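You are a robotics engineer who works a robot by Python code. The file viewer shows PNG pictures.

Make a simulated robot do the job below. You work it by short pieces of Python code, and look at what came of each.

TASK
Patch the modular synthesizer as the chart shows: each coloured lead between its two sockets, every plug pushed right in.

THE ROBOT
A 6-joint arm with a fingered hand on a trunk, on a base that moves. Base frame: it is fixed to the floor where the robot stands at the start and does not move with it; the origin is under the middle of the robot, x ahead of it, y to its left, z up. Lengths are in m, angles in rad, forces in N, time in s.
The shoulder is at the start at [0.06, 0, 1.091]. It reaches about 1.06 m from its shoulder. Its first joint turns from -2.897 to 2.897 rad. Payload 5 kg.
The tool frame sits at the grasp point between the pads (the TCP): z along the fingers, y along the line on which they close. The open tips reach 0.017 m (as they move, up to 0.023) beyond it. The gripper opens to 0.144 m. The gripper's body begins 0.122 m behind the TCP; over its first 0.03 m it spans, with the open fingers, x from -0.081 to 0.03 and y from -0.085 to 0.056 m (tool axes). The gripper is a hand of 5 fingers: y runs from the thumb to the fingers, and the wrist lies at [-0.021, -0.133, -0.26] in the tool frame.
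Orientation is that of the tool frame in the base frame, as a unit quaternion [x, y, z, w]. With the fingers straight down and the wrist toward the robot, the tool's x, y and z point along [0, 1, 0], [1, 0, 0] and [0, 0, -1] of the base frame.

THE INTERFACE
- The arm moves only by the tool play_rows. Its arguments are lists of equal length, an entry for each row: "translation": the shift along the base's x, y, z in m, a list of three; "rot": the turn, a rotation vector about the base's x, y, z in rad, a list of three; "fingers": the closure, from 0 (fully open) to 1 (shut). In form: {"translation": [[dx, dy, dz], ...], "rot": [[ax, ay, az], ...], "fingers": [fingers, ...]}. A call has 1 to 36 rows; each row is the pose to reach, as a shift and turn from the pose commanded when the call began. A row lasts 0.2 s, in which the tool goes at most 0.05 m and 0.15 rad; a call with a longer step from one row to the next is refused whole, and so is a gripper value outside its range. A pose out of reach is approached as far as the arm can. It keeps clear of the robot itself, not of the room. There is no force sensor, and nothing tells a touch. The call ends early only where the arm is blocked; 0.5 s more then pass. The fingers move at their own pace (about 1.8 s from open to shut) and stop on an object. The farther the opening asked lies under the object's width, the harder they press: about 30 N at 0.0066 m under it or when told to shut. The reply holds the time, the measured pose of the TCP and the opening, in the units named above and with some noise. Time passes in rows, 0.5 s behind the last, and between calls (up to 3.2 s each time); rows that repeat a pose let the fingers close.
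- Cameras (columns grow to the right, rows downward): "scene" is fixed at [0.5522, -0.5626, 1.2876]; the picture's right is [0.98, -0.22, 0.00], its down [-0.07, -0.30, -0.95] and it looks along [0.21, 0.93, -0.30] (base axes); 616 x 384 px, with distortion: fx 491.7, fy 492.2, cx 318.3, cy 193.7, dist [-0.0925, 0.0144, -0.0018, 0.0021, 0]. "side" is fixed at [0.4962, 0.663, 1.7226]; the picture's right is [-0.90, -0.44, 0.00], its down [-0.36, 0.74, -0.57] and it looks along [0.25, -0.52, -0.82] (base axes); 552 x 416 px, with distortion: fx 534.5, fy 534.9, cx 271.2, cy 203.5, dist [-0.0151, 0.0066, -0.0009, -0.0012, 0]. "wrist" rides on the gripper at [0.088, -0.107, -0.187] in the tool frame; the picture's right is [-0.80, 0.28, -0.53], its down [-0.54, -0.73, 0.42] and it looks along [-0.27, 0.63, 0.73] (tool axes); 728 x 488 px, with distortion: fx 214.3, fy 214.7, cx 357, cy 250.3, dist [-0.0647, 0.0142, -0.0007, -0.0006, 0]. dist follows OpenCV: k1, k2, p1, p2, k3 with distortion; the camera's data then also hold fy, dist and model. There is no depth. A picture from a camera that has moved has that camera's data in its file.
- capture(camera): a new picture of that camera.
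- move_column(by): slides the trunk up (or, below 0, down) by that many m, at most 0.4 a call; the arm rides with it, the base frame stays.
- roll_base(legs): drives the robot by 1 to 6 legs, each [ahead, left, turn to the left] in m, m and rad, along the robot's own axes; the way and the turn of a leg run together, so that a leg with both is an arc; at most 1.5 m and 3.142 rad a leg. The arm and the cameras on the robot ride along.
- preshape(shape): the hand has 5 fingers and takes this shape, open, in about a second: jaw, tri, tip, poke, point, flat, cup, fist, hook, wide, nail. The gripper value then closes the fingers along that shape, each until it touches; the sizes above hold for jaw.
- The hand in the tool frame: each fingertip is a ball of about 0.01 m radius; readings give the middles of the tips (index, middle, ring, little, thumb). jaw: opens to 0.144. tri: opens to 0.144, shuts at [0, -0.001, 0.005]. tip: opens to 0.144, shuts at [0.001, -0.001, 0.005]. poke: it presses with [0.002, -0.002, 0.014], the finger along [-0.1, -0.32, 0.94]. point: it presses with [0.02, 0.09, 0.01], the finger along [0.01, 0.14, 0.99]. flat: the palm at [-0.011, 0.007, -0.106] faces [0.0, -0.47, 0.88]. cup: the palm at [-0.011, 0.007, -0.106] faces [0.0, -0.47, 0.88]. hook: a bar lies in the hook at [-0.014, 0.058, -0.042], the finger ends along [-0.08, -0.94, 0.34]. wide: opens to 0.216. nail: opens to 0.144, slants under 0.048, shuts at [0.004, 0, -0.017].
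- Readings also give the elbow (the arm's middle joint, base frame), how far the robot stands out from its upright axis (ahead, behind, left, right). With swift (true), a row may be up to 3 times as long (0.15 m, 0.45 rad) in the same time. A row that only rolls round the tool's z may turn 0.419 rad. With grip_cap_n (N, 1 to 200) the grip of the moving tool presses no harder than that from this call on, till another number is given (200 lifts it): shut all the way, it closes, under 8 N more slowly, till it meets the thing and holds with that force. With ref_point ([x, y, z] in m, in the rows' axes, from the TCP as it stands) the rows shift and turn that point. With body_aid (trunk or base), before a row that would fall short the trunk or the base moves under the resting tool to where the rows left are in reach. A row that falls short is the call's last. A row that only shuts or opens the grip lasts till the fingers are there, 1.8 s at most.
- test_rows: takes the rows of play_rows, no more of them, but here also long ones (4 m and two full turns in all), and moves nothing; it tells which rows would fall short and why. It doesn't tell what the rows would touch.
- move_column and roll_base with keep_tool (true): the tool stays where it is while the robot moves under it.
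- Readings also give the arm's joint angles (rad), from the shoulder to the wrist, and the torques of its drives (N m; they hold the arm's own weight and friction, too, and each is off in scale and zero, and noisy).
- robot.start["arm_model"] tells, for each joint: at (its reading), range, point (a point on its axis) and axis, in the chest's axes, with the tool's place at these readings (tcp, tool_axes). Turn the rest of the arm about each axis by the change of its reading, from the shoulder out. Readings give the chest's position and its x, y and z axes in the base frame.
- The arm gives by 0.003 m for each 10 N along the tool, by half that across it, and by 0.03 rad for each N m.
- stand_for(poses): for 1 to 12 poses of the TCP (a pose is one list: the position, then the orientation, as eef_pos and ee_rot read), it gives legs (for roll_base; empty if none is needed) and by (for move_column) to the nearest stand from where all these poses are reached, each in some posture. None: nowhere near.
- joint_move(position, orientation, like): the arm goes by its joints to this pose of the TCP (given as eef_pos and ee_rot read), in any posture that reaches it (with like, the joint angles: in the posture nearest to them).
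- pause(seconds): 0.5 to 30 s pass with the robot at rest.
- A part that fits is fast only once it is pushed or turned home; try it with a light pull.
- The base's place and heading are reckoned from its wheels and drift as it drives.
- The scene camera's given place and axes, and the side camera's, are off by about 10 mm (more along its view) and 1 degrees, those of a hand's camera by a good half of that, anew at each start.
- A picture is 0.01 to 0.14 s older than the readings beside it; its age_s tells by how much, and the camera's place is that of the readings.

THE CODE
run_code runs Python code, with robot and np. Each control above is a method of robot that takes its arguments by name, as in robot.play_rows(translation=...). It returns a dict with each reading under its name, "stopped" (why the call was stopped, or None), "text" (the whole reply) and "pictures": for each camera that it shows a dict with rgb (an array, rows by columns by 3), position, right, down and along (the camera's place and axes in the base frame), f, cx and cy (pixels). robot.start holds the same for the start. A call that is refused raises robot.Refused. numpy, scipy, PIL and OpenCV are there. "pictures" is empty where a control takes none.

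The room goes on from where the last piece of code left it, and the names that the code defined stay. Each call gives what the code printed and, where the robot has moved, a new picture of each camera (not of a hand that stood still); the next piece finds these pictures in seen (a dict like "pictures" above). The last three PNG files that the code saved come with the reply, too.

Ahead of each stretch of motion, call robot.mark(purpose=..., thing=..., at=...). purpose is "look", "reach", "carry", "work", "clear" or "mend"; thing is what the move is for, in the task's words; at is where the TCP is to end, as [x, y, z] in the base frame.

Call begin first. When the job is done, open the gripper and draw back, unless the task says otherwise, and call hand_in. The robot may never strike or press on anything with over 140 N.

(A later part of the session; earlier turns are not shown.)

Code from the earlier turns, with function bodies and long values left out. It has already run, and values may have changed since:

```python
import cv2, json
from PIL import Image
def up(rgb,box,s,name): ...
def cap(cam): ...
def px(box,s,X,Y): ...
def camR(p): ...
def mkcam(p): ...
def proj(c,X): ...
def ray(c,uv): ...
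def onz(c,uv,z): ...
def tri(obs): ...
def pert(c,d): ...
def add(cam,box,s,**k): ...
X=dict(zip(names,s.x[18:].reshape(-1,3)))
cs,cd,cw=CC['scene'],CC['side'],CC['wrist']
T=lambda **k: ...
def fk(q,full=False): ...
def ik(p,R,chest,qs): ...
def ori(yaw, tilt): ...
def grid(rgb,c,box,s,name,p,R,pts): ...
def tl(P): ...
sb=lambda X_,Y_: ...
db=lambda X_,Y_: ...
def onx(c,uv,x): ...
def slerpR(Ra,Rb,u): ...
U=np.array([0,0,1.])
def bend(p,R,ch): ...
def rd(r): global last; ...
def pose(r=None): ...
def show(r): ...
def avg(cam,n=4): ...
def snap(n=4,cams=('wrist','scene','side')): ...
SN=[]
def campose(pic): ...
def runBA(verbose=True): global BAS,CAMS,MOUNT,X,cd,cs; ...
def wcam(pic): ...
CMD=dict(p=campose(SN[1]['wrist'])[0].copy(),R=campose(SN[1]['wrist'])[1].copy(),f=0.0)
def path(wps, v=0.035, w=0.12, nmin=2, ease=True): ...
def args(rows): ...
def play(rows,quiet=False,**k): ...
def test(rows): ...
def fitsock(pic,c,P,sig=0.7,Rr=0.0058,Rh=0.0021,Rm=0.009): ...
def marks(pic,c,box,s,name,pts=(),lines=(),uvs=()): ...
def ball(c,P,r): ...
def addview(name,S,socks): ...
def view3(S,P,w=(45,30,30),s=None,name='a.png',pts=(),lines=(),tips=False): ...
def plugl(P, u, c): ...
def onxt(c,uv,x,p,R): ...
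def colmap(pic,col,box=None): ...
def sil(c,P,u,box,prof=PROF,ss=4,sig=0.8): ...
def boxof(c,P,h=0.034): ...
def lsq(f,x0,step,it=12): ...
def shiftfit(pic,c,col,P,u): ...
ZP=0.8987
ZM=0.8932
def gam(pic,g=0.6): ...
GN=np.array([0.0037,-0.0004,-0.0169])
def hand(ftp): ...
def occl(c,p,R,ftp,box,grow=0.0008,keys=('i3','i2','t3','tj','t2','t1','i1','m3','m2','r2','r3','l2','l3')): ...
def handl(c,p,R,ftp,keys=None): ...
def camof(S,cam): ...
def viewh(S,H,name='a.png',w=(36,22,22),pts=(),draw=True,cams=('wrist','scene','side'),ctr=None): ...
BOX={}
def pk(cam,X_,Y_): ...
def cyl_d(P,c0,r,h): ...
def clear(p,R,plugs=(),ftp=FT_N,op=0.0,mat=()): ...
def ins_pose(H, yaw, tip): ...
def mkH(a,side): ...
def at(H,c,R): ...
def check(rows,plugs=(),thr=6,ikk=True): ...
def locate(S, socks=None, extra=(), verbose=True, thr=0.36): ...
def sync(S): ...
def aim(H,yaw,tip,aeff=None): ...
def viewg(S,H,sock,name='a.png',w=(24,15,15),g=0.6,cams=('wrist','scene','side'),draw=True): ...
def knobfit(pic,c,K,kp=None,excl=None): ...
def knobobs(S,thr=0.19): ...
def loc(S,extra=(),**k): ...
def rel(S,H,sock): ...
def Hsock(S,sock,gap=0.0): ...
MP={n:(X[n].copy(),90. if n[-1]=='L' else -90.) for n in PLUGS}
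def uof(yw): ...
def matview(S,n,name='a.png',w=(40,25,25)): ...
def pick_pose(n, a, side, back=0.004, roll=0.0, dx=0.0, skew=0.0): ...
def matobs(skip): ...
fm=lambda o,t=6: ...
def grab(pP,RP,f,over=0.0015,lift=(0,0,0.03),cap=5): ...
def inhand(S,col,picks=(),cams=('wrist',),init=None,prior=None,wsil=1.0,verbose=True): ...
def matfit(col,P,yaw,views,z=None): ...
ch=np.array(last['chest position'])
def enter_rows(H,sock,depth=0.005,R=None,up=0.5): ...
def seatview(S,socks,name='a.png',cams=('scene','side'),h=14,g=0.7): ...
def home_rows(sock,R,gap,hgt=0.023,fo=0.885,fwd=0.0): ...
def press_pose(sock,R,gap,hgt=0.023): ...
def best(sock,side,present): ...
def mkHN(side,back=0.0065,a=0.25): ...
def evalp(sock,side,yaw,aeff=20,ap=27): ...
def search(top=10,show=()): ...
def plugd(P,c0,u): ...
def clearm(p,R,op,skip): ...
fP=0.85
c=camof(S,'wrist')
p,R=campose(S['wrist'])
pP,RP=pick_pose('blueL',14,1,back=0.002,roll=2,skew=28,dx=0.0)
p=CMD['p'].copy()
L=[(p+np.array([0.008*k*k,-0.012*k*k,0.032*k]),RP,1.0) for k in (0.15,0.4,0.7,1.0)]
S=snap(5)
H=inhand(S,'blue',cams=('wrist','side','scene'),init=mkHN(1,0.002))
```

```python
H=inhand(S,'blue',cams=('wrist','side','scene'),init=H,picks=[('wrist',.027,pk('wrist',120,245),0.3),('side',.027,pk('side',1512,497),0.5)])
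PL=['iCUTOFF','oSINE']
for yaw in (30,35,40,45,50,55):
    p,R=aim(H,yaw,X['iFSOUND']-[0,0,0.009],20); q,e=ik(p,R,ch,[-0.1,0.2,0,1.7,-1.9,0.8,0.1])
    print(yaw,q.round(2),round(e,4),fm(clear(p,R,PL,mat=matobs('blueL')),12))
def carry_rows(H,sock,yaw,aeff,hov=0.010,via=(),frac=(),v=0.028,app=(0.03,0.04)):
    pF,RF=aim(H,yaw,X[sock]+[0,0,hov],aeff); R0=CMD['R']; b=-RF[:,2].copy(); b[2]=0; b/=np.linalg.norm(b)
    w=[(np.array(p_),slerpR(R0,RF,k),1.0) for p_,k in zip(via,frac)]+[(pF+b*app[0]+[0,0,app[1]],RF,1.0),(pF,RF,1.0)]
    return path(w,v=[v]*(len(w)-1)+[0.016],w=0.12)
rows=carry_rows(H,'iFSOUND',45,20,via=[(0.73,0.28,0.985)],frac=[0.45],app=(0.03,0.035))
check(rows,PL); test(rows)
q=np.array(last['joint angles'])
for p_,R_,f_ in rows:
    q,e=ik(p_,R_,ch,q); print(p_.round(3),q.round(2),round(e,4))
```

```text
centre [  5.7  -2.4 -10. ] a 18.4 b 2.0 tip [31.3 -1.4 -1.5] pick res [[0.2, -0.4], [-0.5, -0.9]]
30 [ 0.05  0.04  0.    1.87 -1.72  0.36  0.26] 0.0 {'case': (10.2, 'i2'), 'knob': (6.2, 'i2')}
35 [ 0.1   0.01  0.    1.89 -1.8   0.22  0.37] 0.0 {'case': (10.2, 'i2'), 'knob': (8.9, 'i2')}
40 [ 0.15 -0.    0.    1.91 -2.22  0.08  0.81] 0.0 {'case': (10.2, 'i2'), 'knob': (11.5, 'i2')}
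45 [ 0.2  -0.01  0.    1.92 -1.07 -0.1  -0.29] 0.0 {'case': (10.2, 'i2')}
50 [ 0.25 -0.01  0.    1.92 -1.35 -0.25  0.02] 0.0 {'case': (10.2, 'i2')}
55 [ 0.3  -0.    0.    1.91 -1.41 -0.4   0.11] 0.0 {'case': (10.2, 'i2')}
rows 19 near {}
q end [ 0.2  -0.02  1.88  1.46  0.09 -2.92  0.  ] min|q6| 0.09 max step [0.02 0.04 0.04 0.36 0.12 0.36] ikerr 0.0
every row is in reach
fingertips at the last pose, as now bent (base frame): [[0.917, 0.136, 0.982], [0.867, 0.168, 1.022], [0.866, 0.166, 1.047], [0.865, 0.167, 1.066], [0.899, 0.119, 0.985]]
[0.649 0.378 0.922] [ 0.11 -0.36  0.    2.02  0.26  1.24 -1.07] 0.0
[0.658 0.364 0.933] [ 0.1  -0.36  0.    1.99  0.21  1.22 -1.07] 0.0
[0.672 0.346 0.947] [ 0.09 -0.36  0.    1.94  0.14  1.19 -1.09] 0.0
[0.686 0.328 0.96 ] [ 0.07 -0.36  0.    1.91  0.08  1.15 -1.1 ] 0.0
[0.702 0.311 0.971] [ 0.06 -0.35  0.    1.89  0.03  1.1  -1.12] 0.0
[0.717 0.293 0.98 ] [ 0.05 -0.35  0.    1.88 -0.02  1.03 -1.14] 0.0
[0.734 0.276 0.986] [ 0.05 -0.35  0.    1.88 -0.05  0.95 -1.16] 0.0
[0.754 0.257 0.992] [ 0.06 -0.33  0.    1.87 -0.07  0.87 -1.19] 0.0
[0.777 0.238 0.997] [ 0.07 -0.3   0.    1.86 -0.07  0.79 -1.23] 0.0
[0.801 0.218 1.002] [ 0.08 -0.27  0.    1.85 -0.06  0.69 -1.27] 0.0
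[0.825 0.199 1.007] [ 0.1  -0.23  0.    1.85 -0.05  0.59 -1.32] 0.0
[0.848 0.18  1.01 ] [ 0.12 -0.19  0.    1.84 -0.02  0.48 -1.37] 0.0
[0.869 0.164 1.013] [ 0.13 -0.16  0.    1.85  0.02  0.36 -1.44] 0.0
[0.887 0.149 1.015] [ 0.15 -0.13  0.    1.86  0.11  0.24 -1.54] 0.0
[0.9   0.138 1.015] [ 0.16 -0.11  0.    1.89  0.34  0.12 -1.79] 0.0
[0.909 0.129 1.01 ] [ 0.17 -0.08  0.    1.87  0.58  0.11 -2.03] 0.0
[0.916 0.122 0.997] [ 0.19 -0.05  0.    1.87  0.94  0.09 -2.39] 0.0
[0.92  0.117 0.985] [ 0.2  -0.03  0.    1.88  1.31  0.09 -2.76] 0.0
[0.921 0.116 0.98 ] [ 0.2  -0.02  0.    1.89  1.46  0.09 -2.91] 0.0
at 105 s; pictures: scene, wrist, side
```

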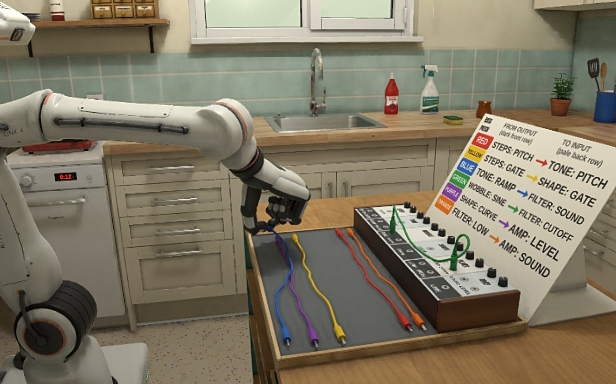

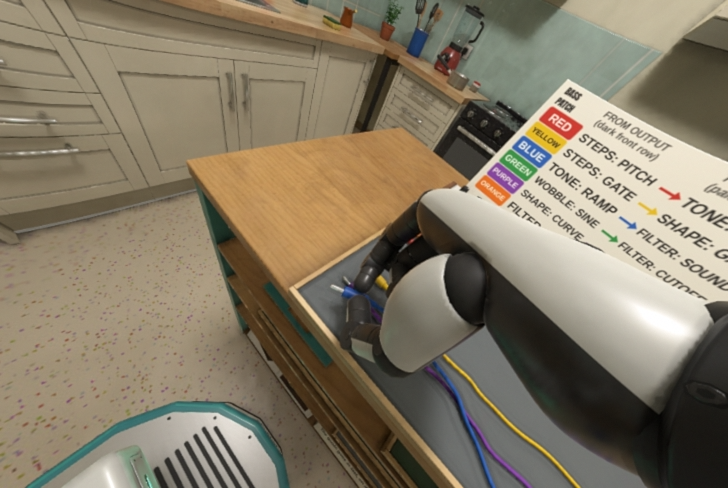

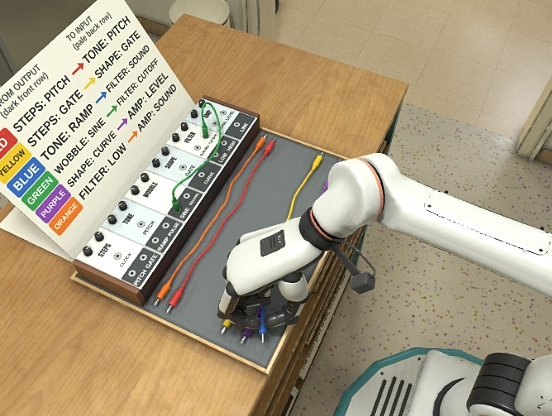

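```python
rows=carry_rows(H,'iFSOUND',29,20,via=[(0.73,0.29,0.99)],frac=[0.45],app=(0.022,0.04))
check(rows,PL)
r=play(rows); print(r['joint torques'])
S=snap(5); locate(S,extra=knobobs(S))
H=inhand(S,'blue',cams=('wrist','scene','side'),init=H); rel(S,H,'iFSOUND')
viewg(S,H,'iFSOUND')
```

```text
rows 19 near {}
q end [ 0.05  0.04  1.82 -1.58  0.39  0.11  0.  ] min|q6| 0.39 max step [0.03 0.05 0.06 0.26 0.08 0.22] ikerr 0.0
t 110.0 rows 19 pos [0.9191 0.1143 0.9814] err mm [0.1 1.1 1. ] rot err [ 0.007  0.003 -0.002] open 0.0039 idx [ 0.005   0.0109 -0.0163] thumb [ 0.0032 -0.0146 -0.018 ] q [0.051, 0.031, 0.0, 1.819, -1.553, 0.391, 0.079] chest [0.1753, 0.2799, 0.8205]
[-0.26, -23.12, -0.4, -19.05, -0.96, -0.23, 0.25]
locate [ 1.7 -0.2 -0.8 -0.  -4.9  3. ] {'oSQUARE': [-0.2, 0.2], 'oCURVE': [0.1, -0.2], 'iCUTOFF': [-0.4, 0.1], 'k7': [0.8, -0.1], 'k8': [0.1, -0.2]}
centre [ 4.  -2.3 -8.3] a -1.0 b -7.9 tip [30.7 -6.  -8.8] pick res []
tip-socket [-4.98  3.93 13.33] lean deg [-18.2  13.4] hand-cmd [2.1 0.1 0.2]
at 110 s; pictures: scene, wrist, side, a.png
```

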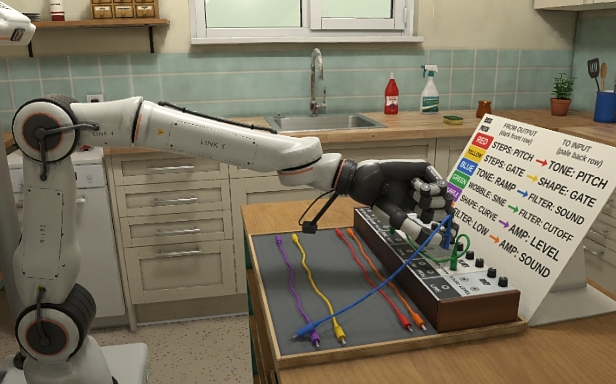

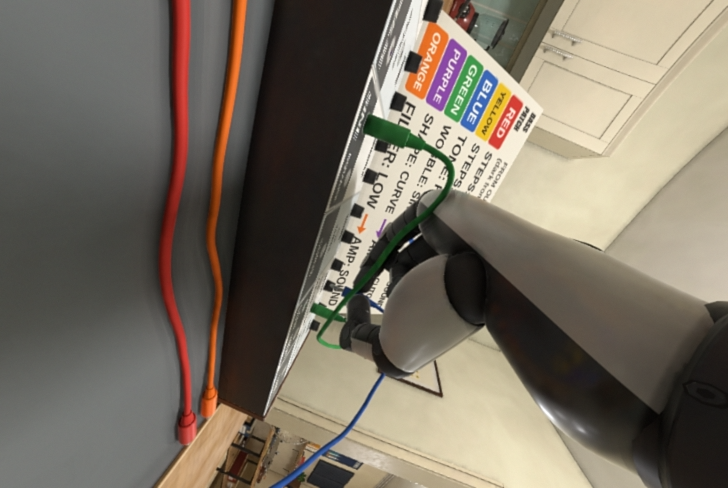

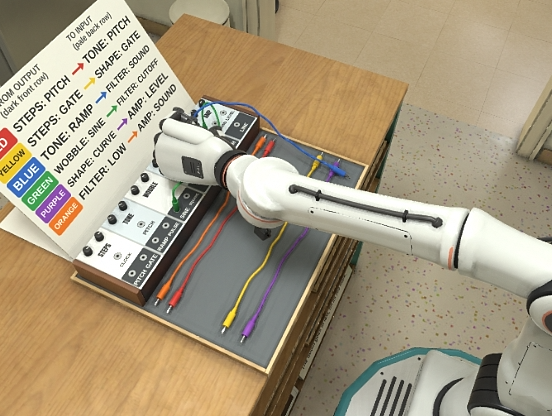

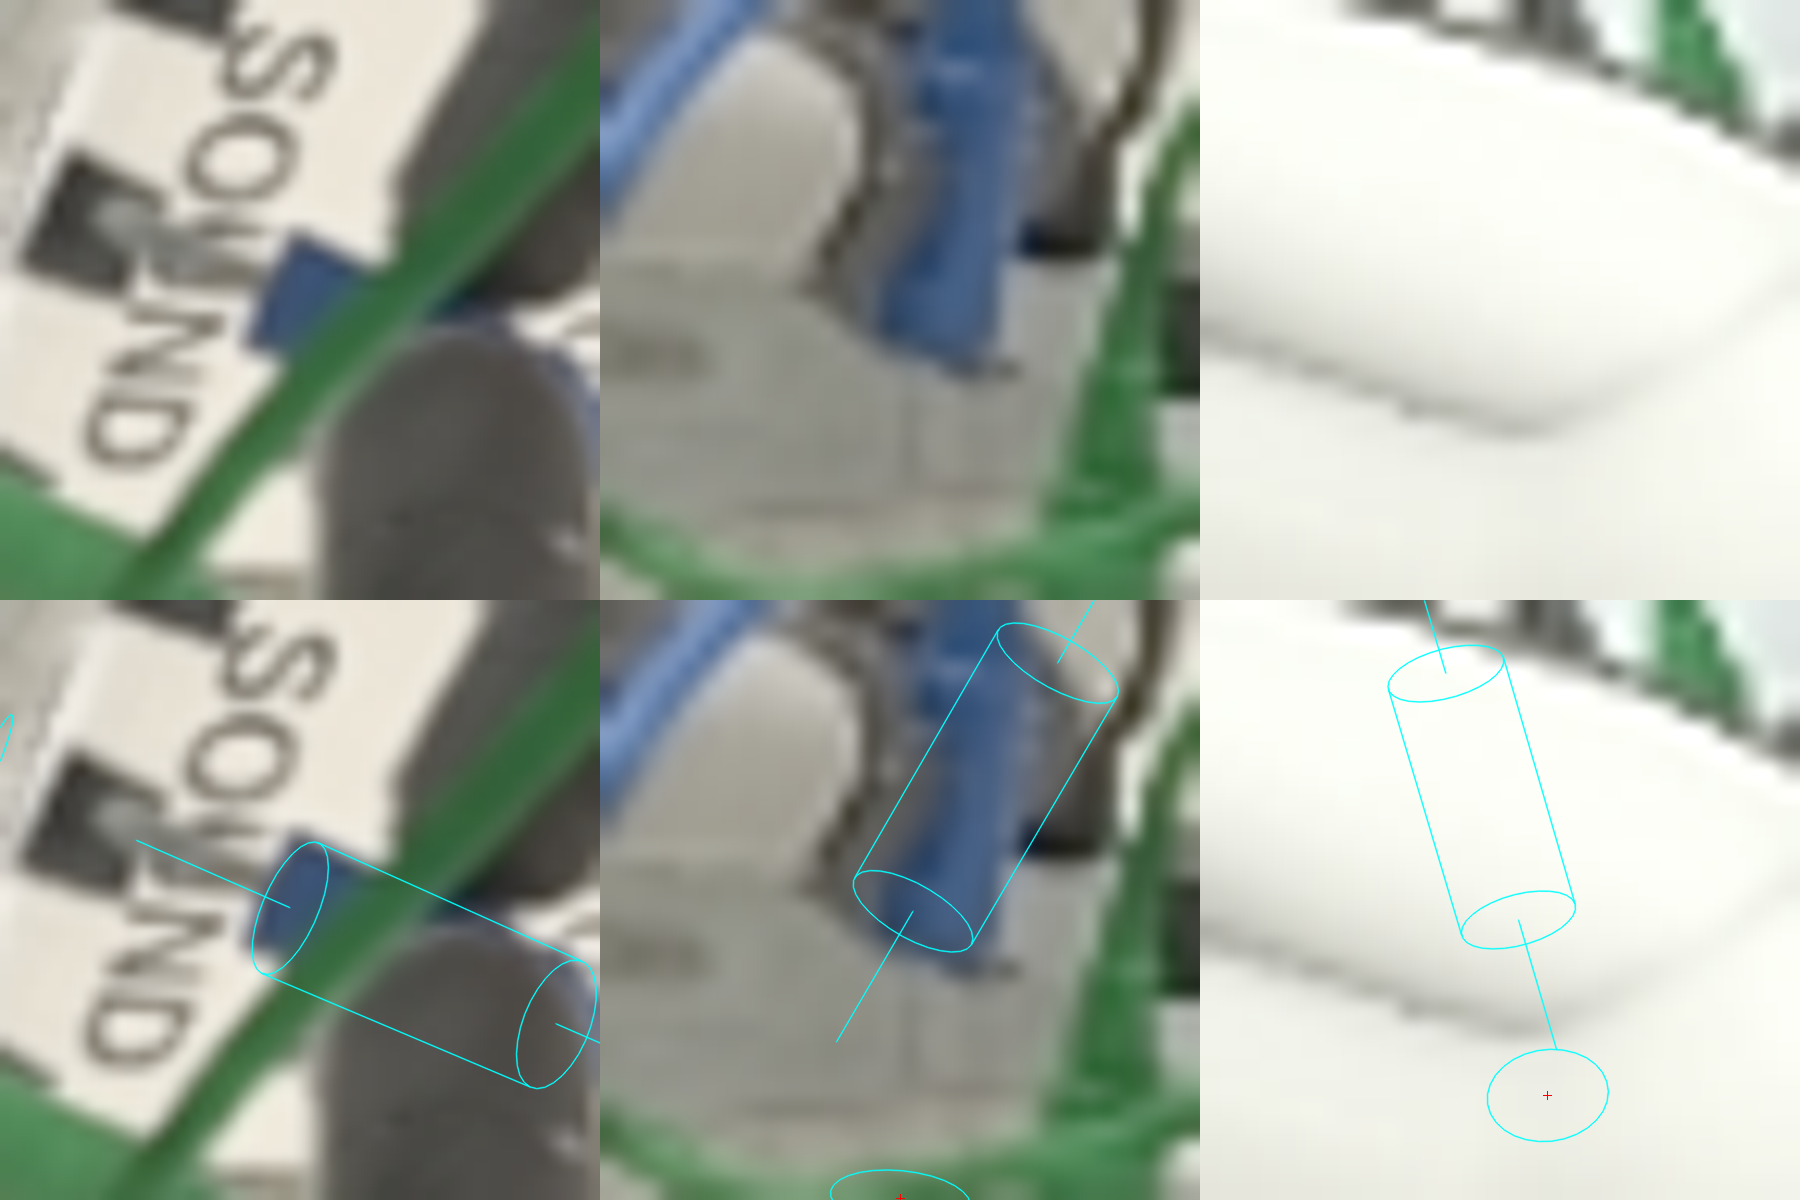

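```python
H0=(np.array([5.7,-2.4,-10.])/1e3,np.array([np.cos(.3),0.02,np.sin(.3)]))
picks=[('wrist',.027,pk('wrist',92,206),0.25),('wrist',.013,pk('wrist',270,290),0.3),('scene',.013,pk('scene',938,342),0.4),('scene',-.013,pk('scene',968,55),0.6)]
H=inhand(S,'blue',cams=('wrist','scene'),init=H0,picks=picks,wsil=0.15,prior=np.array([.003,.001,.0015,.2,.1])); rel(S,H,'iFSOUND')
viewg(S,H,'iFSOUND',w=(24,20,15),cams=('wrist','scene'))
```

```text
centre [  6.6  -2.9 -10.1] a 16.7 b 2.2 tip [32.4 -1.9 -2.3] pick res [[0.6, 0.3], [-0.8, -0.5], [-0.2, -0.0], [0.1, 0.2]]
tip-socket [1.18 1.07 9.38] lean deg [-1.2  3.4] hand-cmd [2.1 0.1 0.2]
at 110 s; pictures: a.png
```

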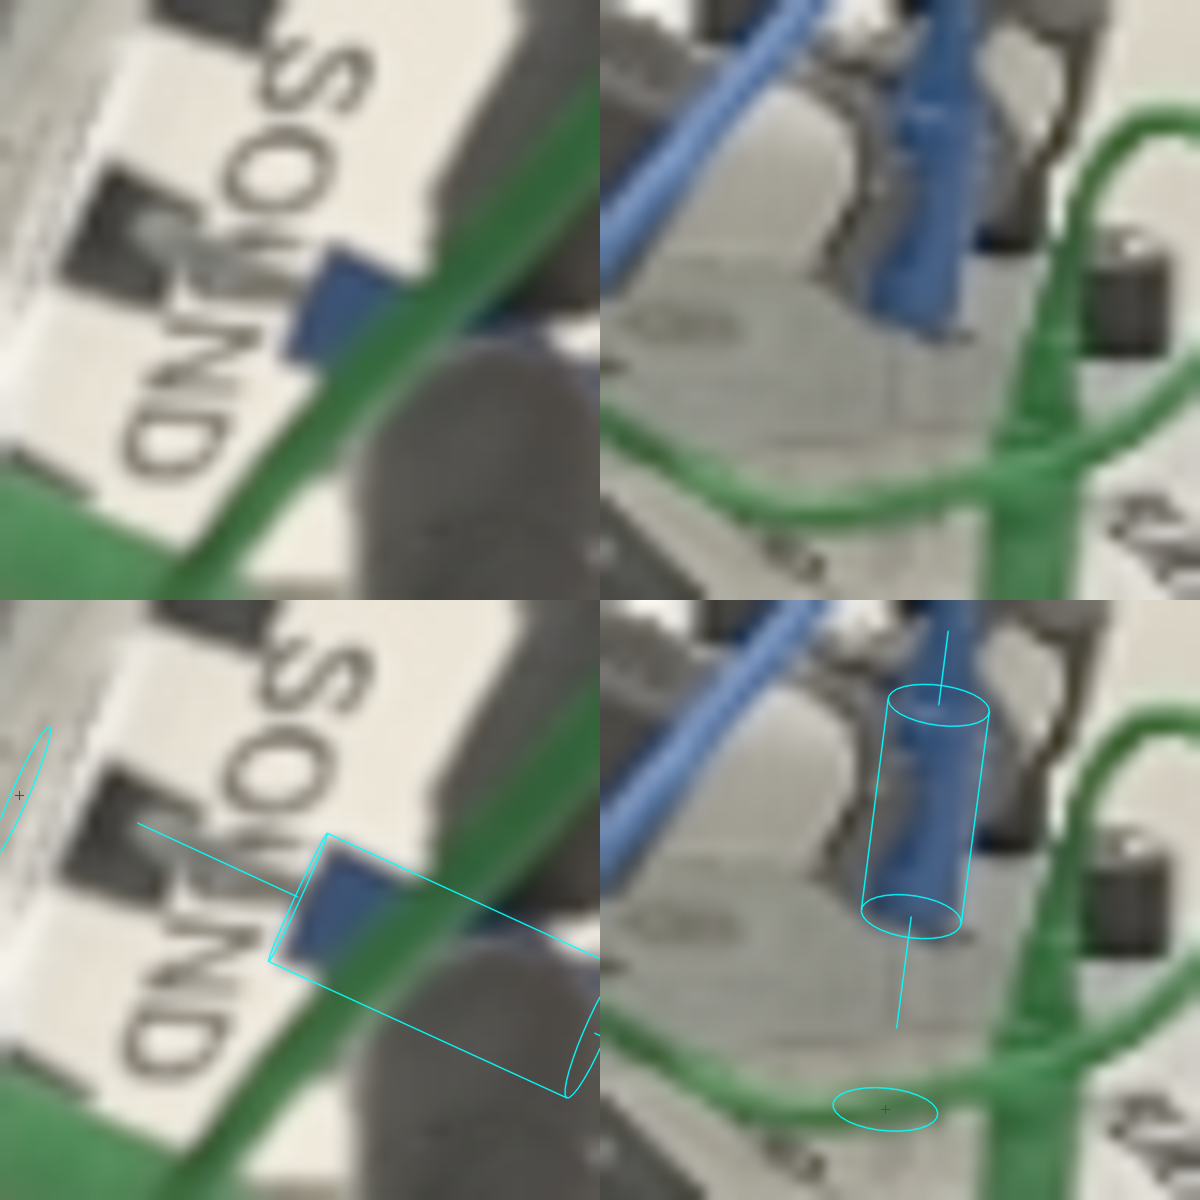

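```python
sync(S); R=CMD['R'].copy()
rows,upr=enter_rows(H,'iFSOUND',depth=0.005)
rows+=[(upr-[0,0,0.0075],R,1)]
robot.mark(purpose='work',thing='blue plug into FILTER: SOUND',at=(upr-[0,0,0.014]).tolist())
r=play(rows); print(r['joint torques'])
S=snap(5); locate(S,extra=knobobs(S)); rel(S,H,'iFSOUND')
viewg(S,H,'iFSOUND',w=(24,20,15),cams=('wrist','scene'))
```

```text
t 111.7 rows 6 pos [0.9171 0.1149 0.9662] err mm [-2.3  1.   2.5] rot err [-0.008  0.007 -0.005] open 0.0039 idx [ 0.005   0.0109 -0.0163] thumb [ 0.0032 -0.0146 -0.018 ] q [0.049, 0.037, 0.0, 1.854, -1.662, 0.391, 0.188] chest [0.1753, 0.2799, 0.8206]
[0.56, -20.39, -0.56, -17.25, -0.58, 0.08, 0.37]
locate [ 0.1  1.1 -1.5 -1.2  0.7  0.3] {'k6': [-0.1, -0.1]}
tip-socket [-2.39  2.44 -4.95] lean deg [-1.7  2.9] hand-cmd [-1.6  1.   2.6]
at 112 s; pictures: scene, wrist, side, a.png
```

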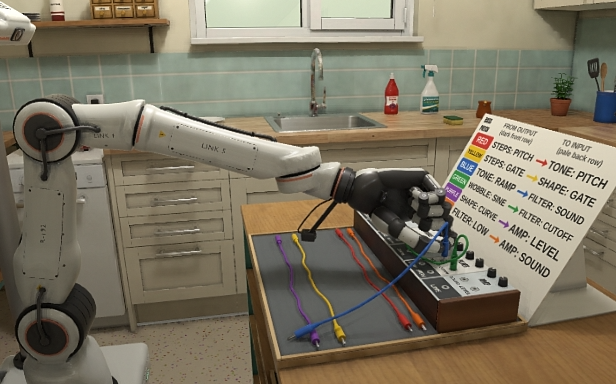

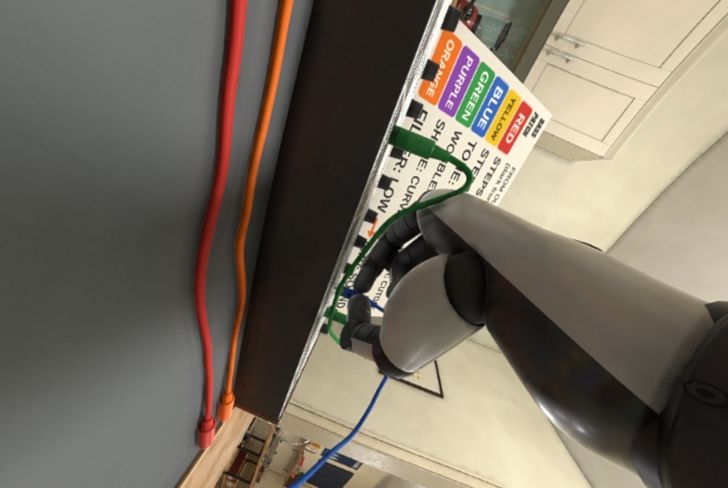

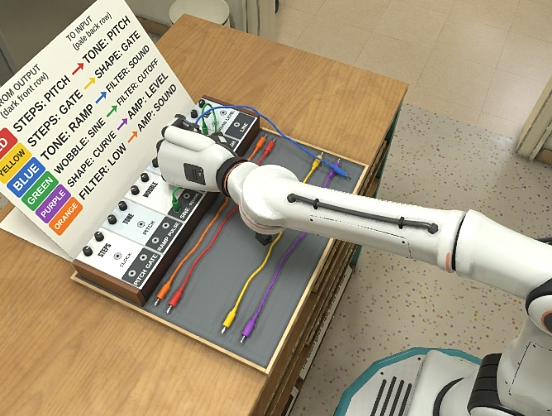

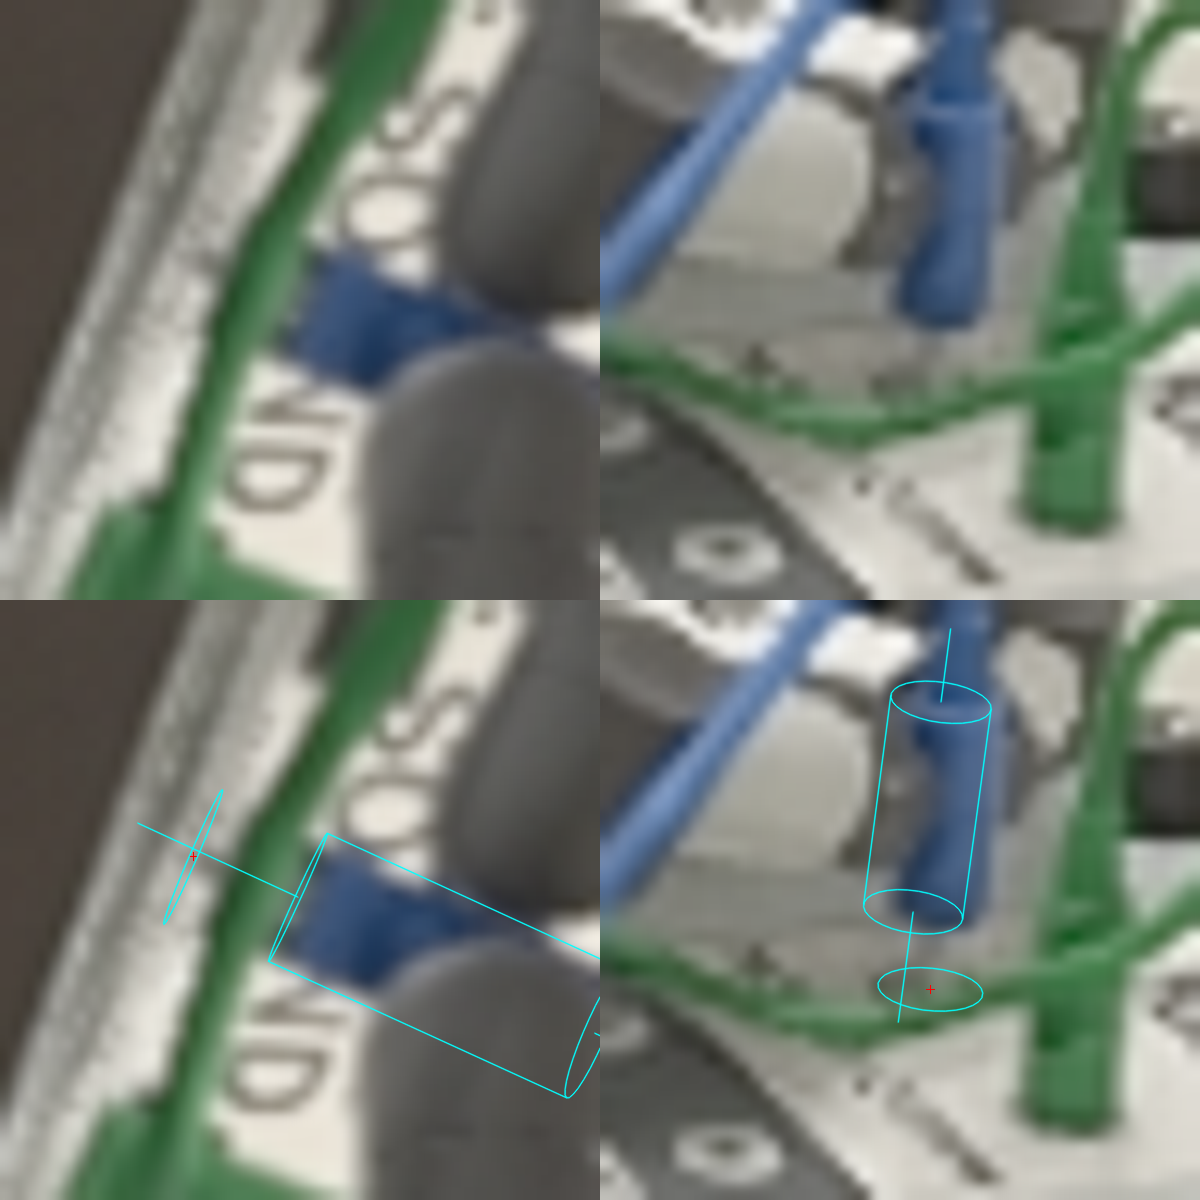

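```python
o_=np.array([-0.0004,0.0005,0])
rows=[(upr+o_-[0,0,d],R,1) for d in (0.009,0.013,0.017,0.020,0.0215)]
r=play(rows,grip_cap_n=21); print(r['joint torques'])
S=snap(5); print('hand-seat',((campose(S['wrist'])[0]-upr+[0,0,0.014])*1e3).round(1))
viewg(S,Hsock(S,'iFSOUND'),'iFSOUND',w=(24,20,15),cams=('wrist','scene'))
```

```text
t 113.4 rows 5 pos [0.9179 0.1149 0.9553] err mm [-1.1  0.5  5.6] rot err [-0.002  0.002 -0.004] open 0.0015 idx [ 0.005   0.0109 -0.0163] thumb [ 0.0009 -0.0134 -0.018 ] q [0.047, 0.044, 0.0, 1.874, -1.751, 0.391, 0.288] chest [0.1751, 0.2799, 0.8206]
[0.38, -17.73, -0.68, -14.7, -0.17, 0.3, 0.51]
hand-seat [-3.4  1.6 -2.7]
at 113 s; pictures: scene, wrist, side, a.png
```

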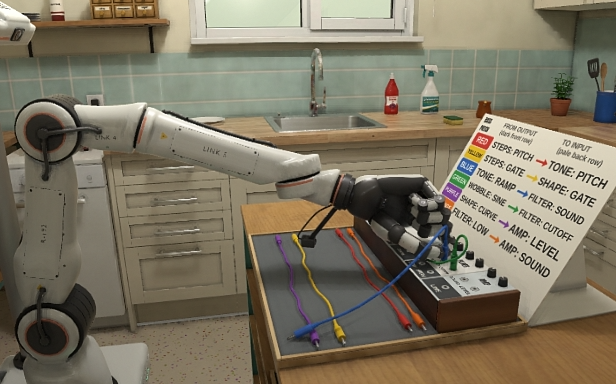

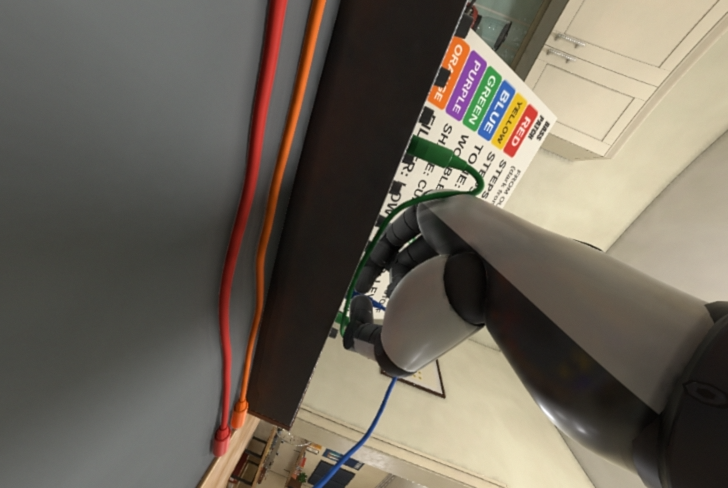

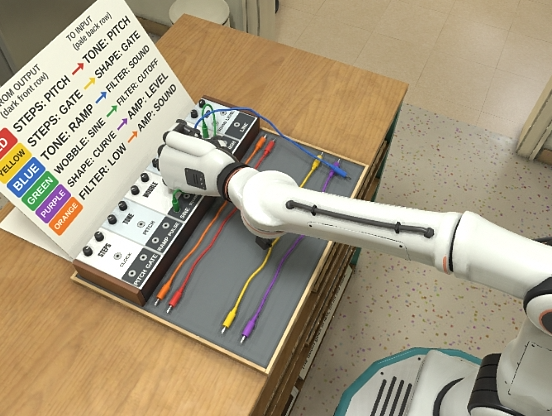

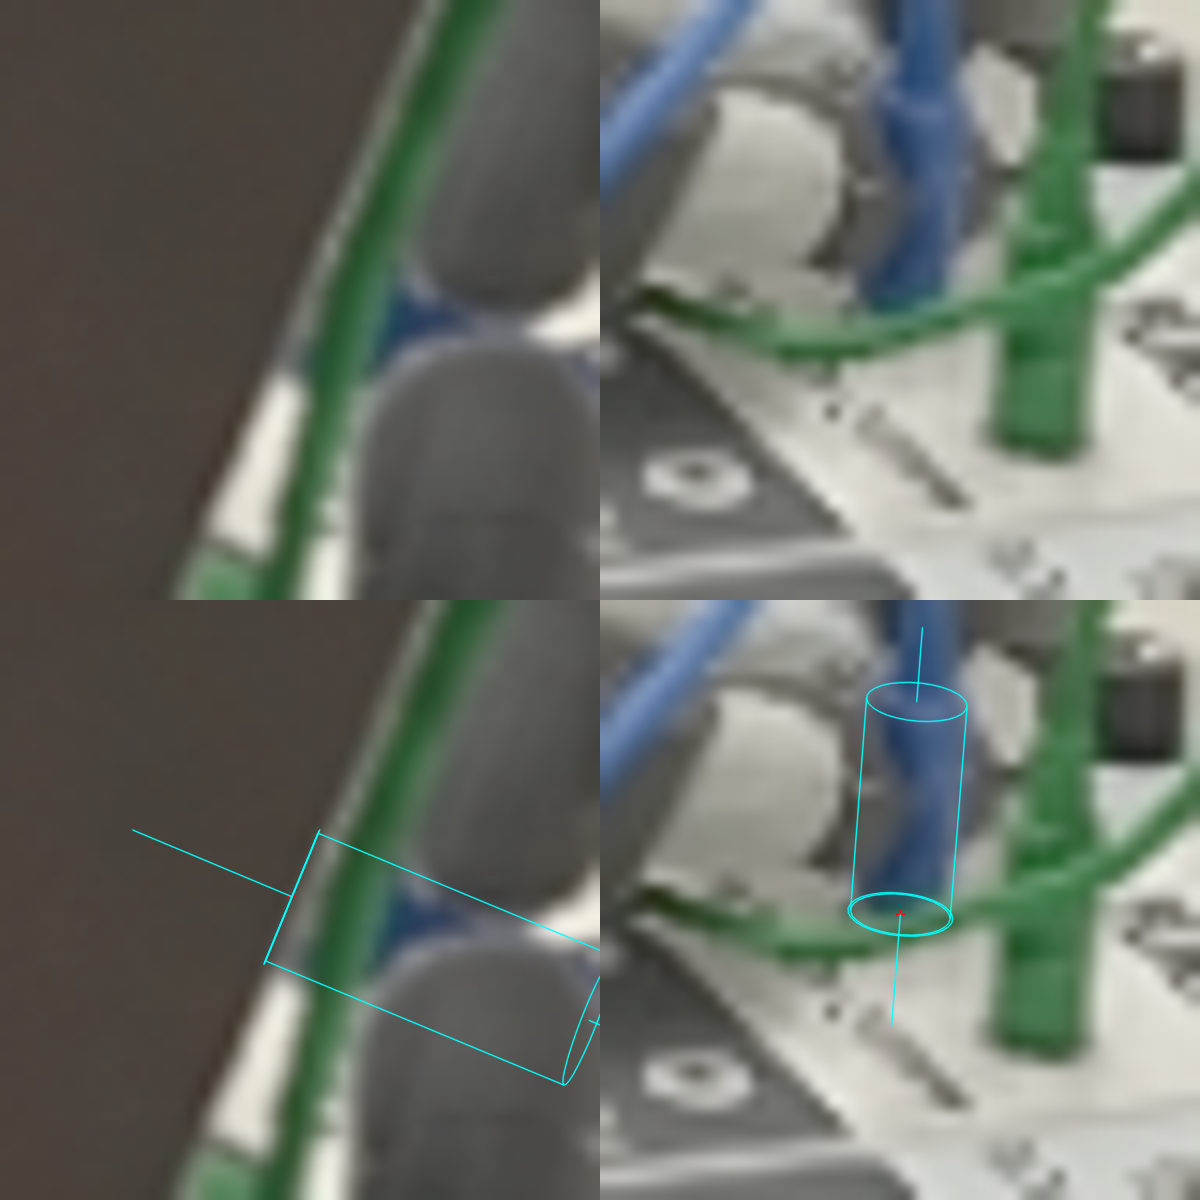

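```python
S=snap(10,cams=('wrist','scene'))
seatview(S,['iFSOUND','iCUTOFF'],'b.png',cams=('scene',),h=14)
print(fm(clear(campose(S['wrist'])[0]+[0.0017,-0.0002,-0.0008],R,PL,op=0.002),8))
def shoulder(S,n,cam='scene',rng=(-4,7)):
    # brightness along the near side of the plug, by height above the seated shoulder
    c=camof(S,cam); v=X[n]-c['t']; v[2]=0; v/=np.linalg.norm(v); s=np.cross(v,U); g=S[cam]['f32'].mean(2).astype(np.float32)
    hs=np.arange(rng[0],rng[1],0.25); o=[]
    for h in hs:
        P=np.array([X[n]-v*0.0055*np.cos(a)+s*0.0055*np.sin(a)+[0,0,0.026+h*1e-3] for a in(-.4,-.2,0,.2,.4)]); uv=proj(c,P).astype(np.float32)
        o.append(cv2.remap(g,uv[None,:,0].copy(),uv[None,:,1].copy(),cv2.INTER_CUBIC).mean())
    o=np.array(o); d=o-cv2.GaussianBlur(o[:,None],(0,0),10)[:,0]
    return float(hs[np.argmax(d)]),round(float(d.max()),1)
print('iFSOUND',shoulder(S,'iFSOUND'),'iCUTOFF',shoulder(S,'iCUTOFF'))
for k,S_ in enumerate(SN[-16:]):
    if 'scene' in S_: print(S_['r']['clock'],'oSINE',shoulder(S_,'oSINE'),shoulder(S_,'oSINE','side') if 'side' in S_ else '','iCUT',shoulder(S_,'iCUTOFF'),shoulder(S_,'iCUTOFF','side') if 'side' in S_ else '')
```

```text
{'case': (2.8, 'i2'), 'knob': (1.7, 'i1')}
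iFSOUND (1.5, 11.7) iCUTOFF (-4.0, 19.0)
83.8 oSINE (-4.0, 4.5)  iCUT (0.0, 20.0) 
85.1 oSINE (6.75, 1.5)  iCUT (-2.75, 10.7) 
85.1 oSINE (6.75, 1.5) (3.5, 2.9) iCUT (-2.75, 10.7) (1.25, 18.3)
87.0 oSINE (4.5, 5.0) (6.75, 15.7) iCUT (-4.0, 16.7) (1.25, 20.0)
88.5 oSINE (2.25, 2.6) (6.25, 19.1) iCUT (-3.0, 12.5) (1.25, 21.4)
88.5 oSINE (2.25, 2.5) (6.25, 19.1) iCUT (-3.0, 12.5) (1.25, 21.2)
91.1 oSINE (4.5, 4.1) (4.5, 2.9) iCUT (-0.75, 14.6) (1.25, 20.6)
92.2 oSINE (0.5, 10.0) (1.75, 4.4) iCUT (-3.0, 13.1) (1.25, 22.5)
93.4 oSINE (2.5, 9.2) (0.5, 2.6) iCUT (-0.75, 10.0) (1.25, 20.5)
100.3 oSINE (0.5, 15.9) (0.75, 19.9) iCUT (-3.0, 14.9) (1.25, 20.3)
104.0 oSINE (0.5, 15.3) (0.75, 19.2) iCUT (-3.0, 14.6) (1.25, 19.2)
105.2 oSINE (0.5, 15.8) (0.75, 19.8) iCUT (-3.0, 14.4) (1.25, 19.2)
110.0 oSINE (6.75, 2.9) (0.75, 21.8) iCUT (-3.0, 11.2) (-2.0, 33.6)
111.7 oSINE (6.5, 9.0) (0.75, 21.8) iCUT (-4.0, 16.7) (1.25, 24.9)
113.4 oSINE (-4.0, 9.6) (0.75, 21.4) iCUT (-4.0, 19.0) (1.25, 28.8)
113.4 oSINE (-4.0, 9.6)  iCUT (-4.0, 19.0)
at 113 s; pictures: b.png
```

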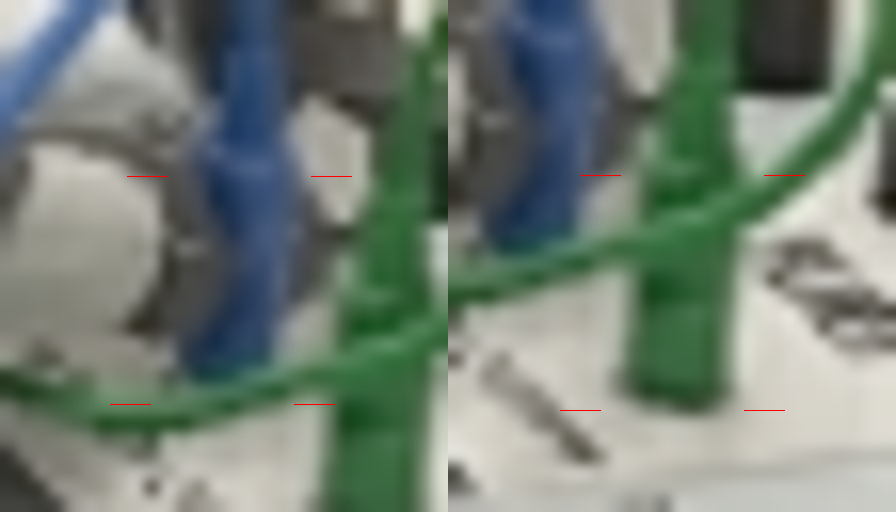

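```python
rows=[(upr+o_-[0,0,d],R,1) for d in (0.0235,0.025)]
r=play(rows,grip_cap_n=24); print(r['joint torques'])
S=snap(10,cams=('wrist','scene')); print('hand-seat',((campose(S['wrist'])[0]-upr+[0,0,0.014])*1e3).round(1))
seatview(S,['iFSOUND','iCUTOFF'],'b.png',cams=('scene',),h=14); print(shoulder(S,'iFSOUND'))
print(fm(clear(campose(S['wrist'])[0]+[0.0017,-0.0002,-0.0008],R,PL,op=0.002),8))
```

```text
t 114.2 rows 2 pos [0.9162 0.1153 0.9515] err mm [-2.8  0.9  5.3] rot err [ 0.     0.001 -0.004] open 0.0012 idx [ 0.005   0.0109 -0.0163] thumb [ 0.0011 -0.0133 -0.0176] q [0.047, 0.042, 0.0, 1.883, -1.775, 0.391, 0.316] chest [0.1752, 0.2799, 0.8205]
[0.91, -18.56, -0.61, -14.75, -0.36, 0.62, 0.42]
hand-seat [-4.1  0.9 -5.7]
(-0.25, 8.6)
{'case': (-0.2, 'i2'), 'knob': (1.6, 'i1')}
at 114 s; pictures: scene, wrist, side, b.png
```

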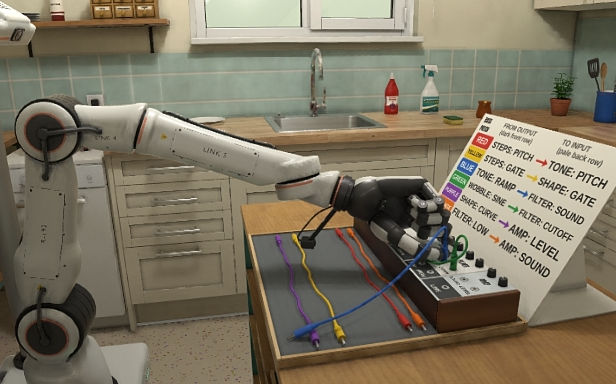

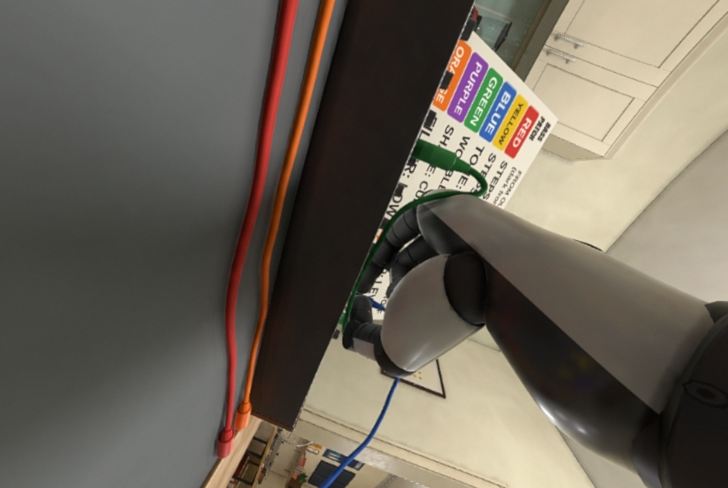

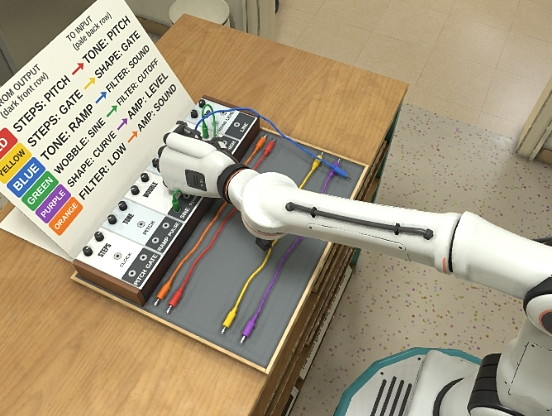

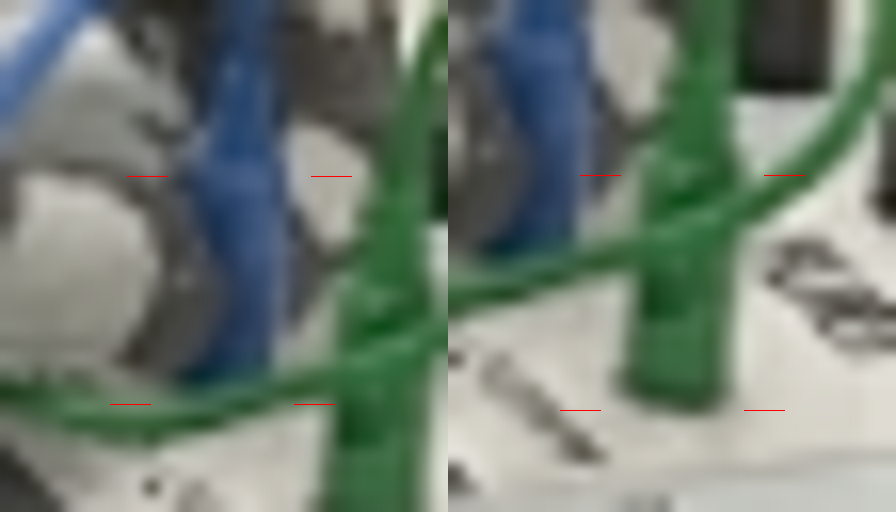

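```python
S=snap(8)
bs=(280,305,360,355); bd=(300,140,370,195)
up(S['scene']['rgb'],bs,14,'a.png'); up(S['side']['rgb'],bd,16,'b.png')
```

```text
at 114 s; pictures: a.png, b.png
```

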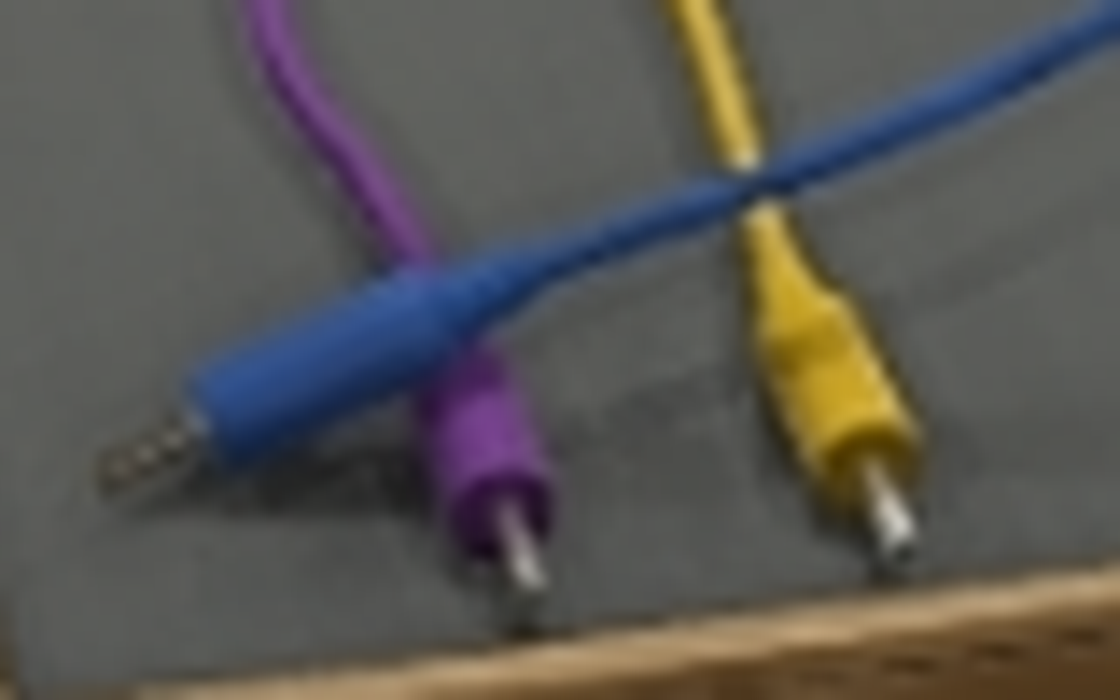

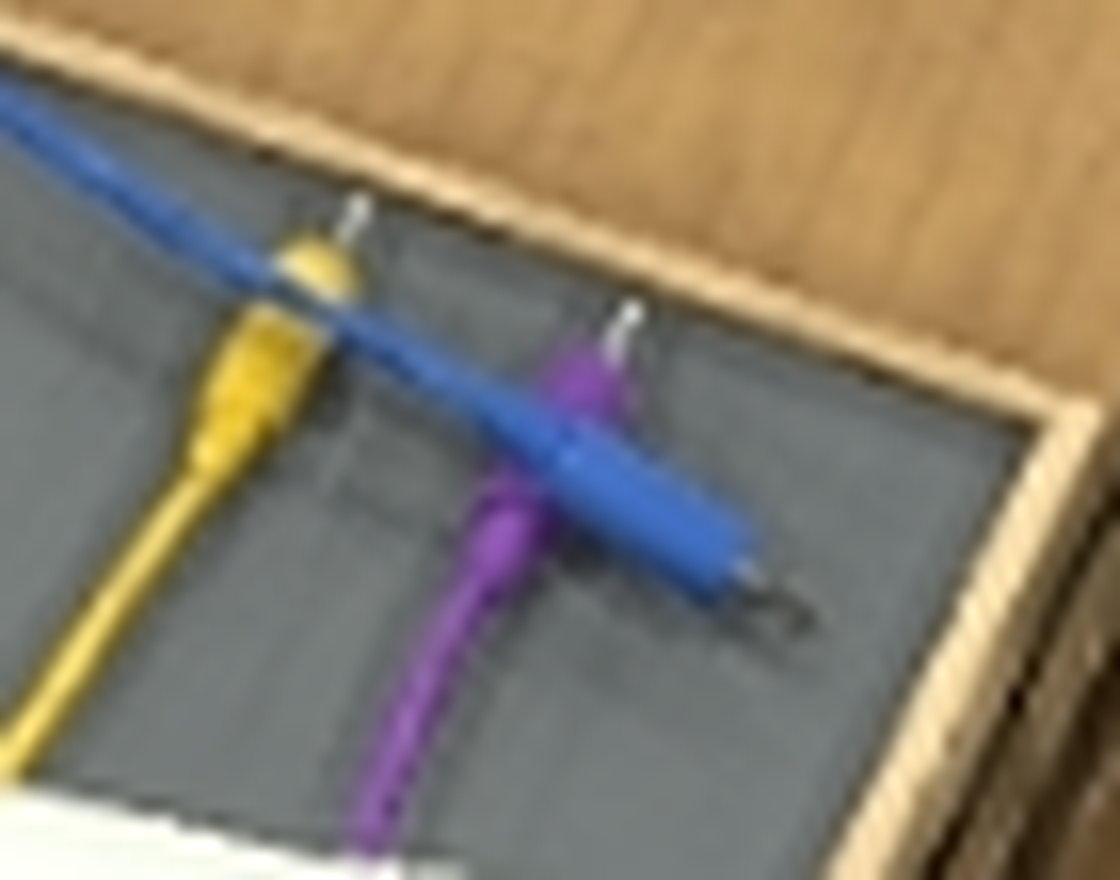

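```python
def fit3(col,P,u,views,picks=()):
    x=np.r_[P,np.arctan2(u[1],u[0]),np.arcsin(u[2])]
    un=lambda x:(x[:3],np.array([np.cos(x[3])*np.cos(x[4]),np.sin(x[3])*np.cos(x[4]),np.sin(x[4])]))
    for rep in range(3):
        P_,u_=un(x); D=[]
        for pic,c in views:
            b=boxof(c,P_); w=(sil(c,P_,u_,b,[(-.021,.009,.019,.009)])>0.3)
            if (c['t']-P_)@u_>0: w&=sil(c,P_,u_,b,[(.013,.0028,.028,.0028)])<0.15
            D.append((c,b,colmap(pic,col,b),w))
        def f(x):
            P_,u_=un(x); o=[]
            for c,b,m,w in D:
                s=sil(c,P_,u_,b)[w]; o.append(s*(s@m[w])/(s@s+1e-6)-m[w])
            for c,s_,uv,sg in picks: o.append((proj(c,P_+u_*s_)-uv)/sg*0.35)
            return np.concatenate(o)
        x,r_=lsq(f,x,[.0004,.0004,.0004,.03,.03])
    P_,u_=un(x); print('centre',P_.round(4),'h',round((P_[2]-ZM)*1e3,1),'yaw',np.degrees(x[3]).round(1),'pitch',np.degrees(x[4]).round(1),'tip h',round((P_[2]+u_[2]*.027-ZM)*1e3,1),'rms',np.sqrt((r_**2).mean()).round(3))
    return P_,u_
def view_w(S,P,u,name='a.png',w=(40,25,25)):
    ims=[]
    for cam,h in zip(('wrist','scene','side'),w):
        if cam not in S or not h: continue
        c=camof(S,cam); q=np.round(proj(c,P)).astype(int); b=(q[0]-h,q[1]-h,q[0]+h,q[1]+h)
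        if abs(q).max()>2000: continue
        BOX[cam]=(b,300/h,599*len(ims)); ims.append(marks(S[cam],c,b,300/h,None,lines=plugl(P,u,c))[:599,:599])
    Image.fromarray(np.concatenate(ims,1)).save(name)
Pb,ub=fit3('blue',np.array([0.648,0.025,0.904]),np.array([-0.94,0,-0.34]),[(S['scene'],cs),(S['side'],cd)],picks=[(cs,.027,px(bs,14,100,482),0.5),(cd,.027,px(bd,16,812,625),0.6)])
view_w(S,Pb,ub,w=(0,25,25))
for n,col in (('purpleR','purple'),('yellowR','yellow'),('purpleL','purple'),('yellowL','yellow')):
    P,yw=MP[n]; o=matfit(col,P,yw,[(S['scene'],cs),(S['side'],cd)]); print(n,P,o)
```

```text
centre [0.6508 0.0271 0.9041] h 10.9 yaw 179.9 pitch -22.2 tip h 0.7 rms 0.07
purpleR [0.6641 0.0184 0.8987] (array([0.6642, 0.0188, 0.8987]), -91.1491154041143, 0.21338169214384167)
yellowR [0.701  0.0199 0.8987] (array([0.7015, 0.021 , 0.8987]), -90.1627426164504, 0.1732382654629245)
purpleL [0.6638 0.3878 0.8987] (array([0.6643, 0.3868, 0.8987]), 88.61486764410553, 0.06562064313140956)
yellowL [0.7002 0.3871 0.8987] (array([0.7   , 0.3864, 0.8987]), 90.16066013958157, 0.1271723589295204)
at 114 s; pictures: a.png
```

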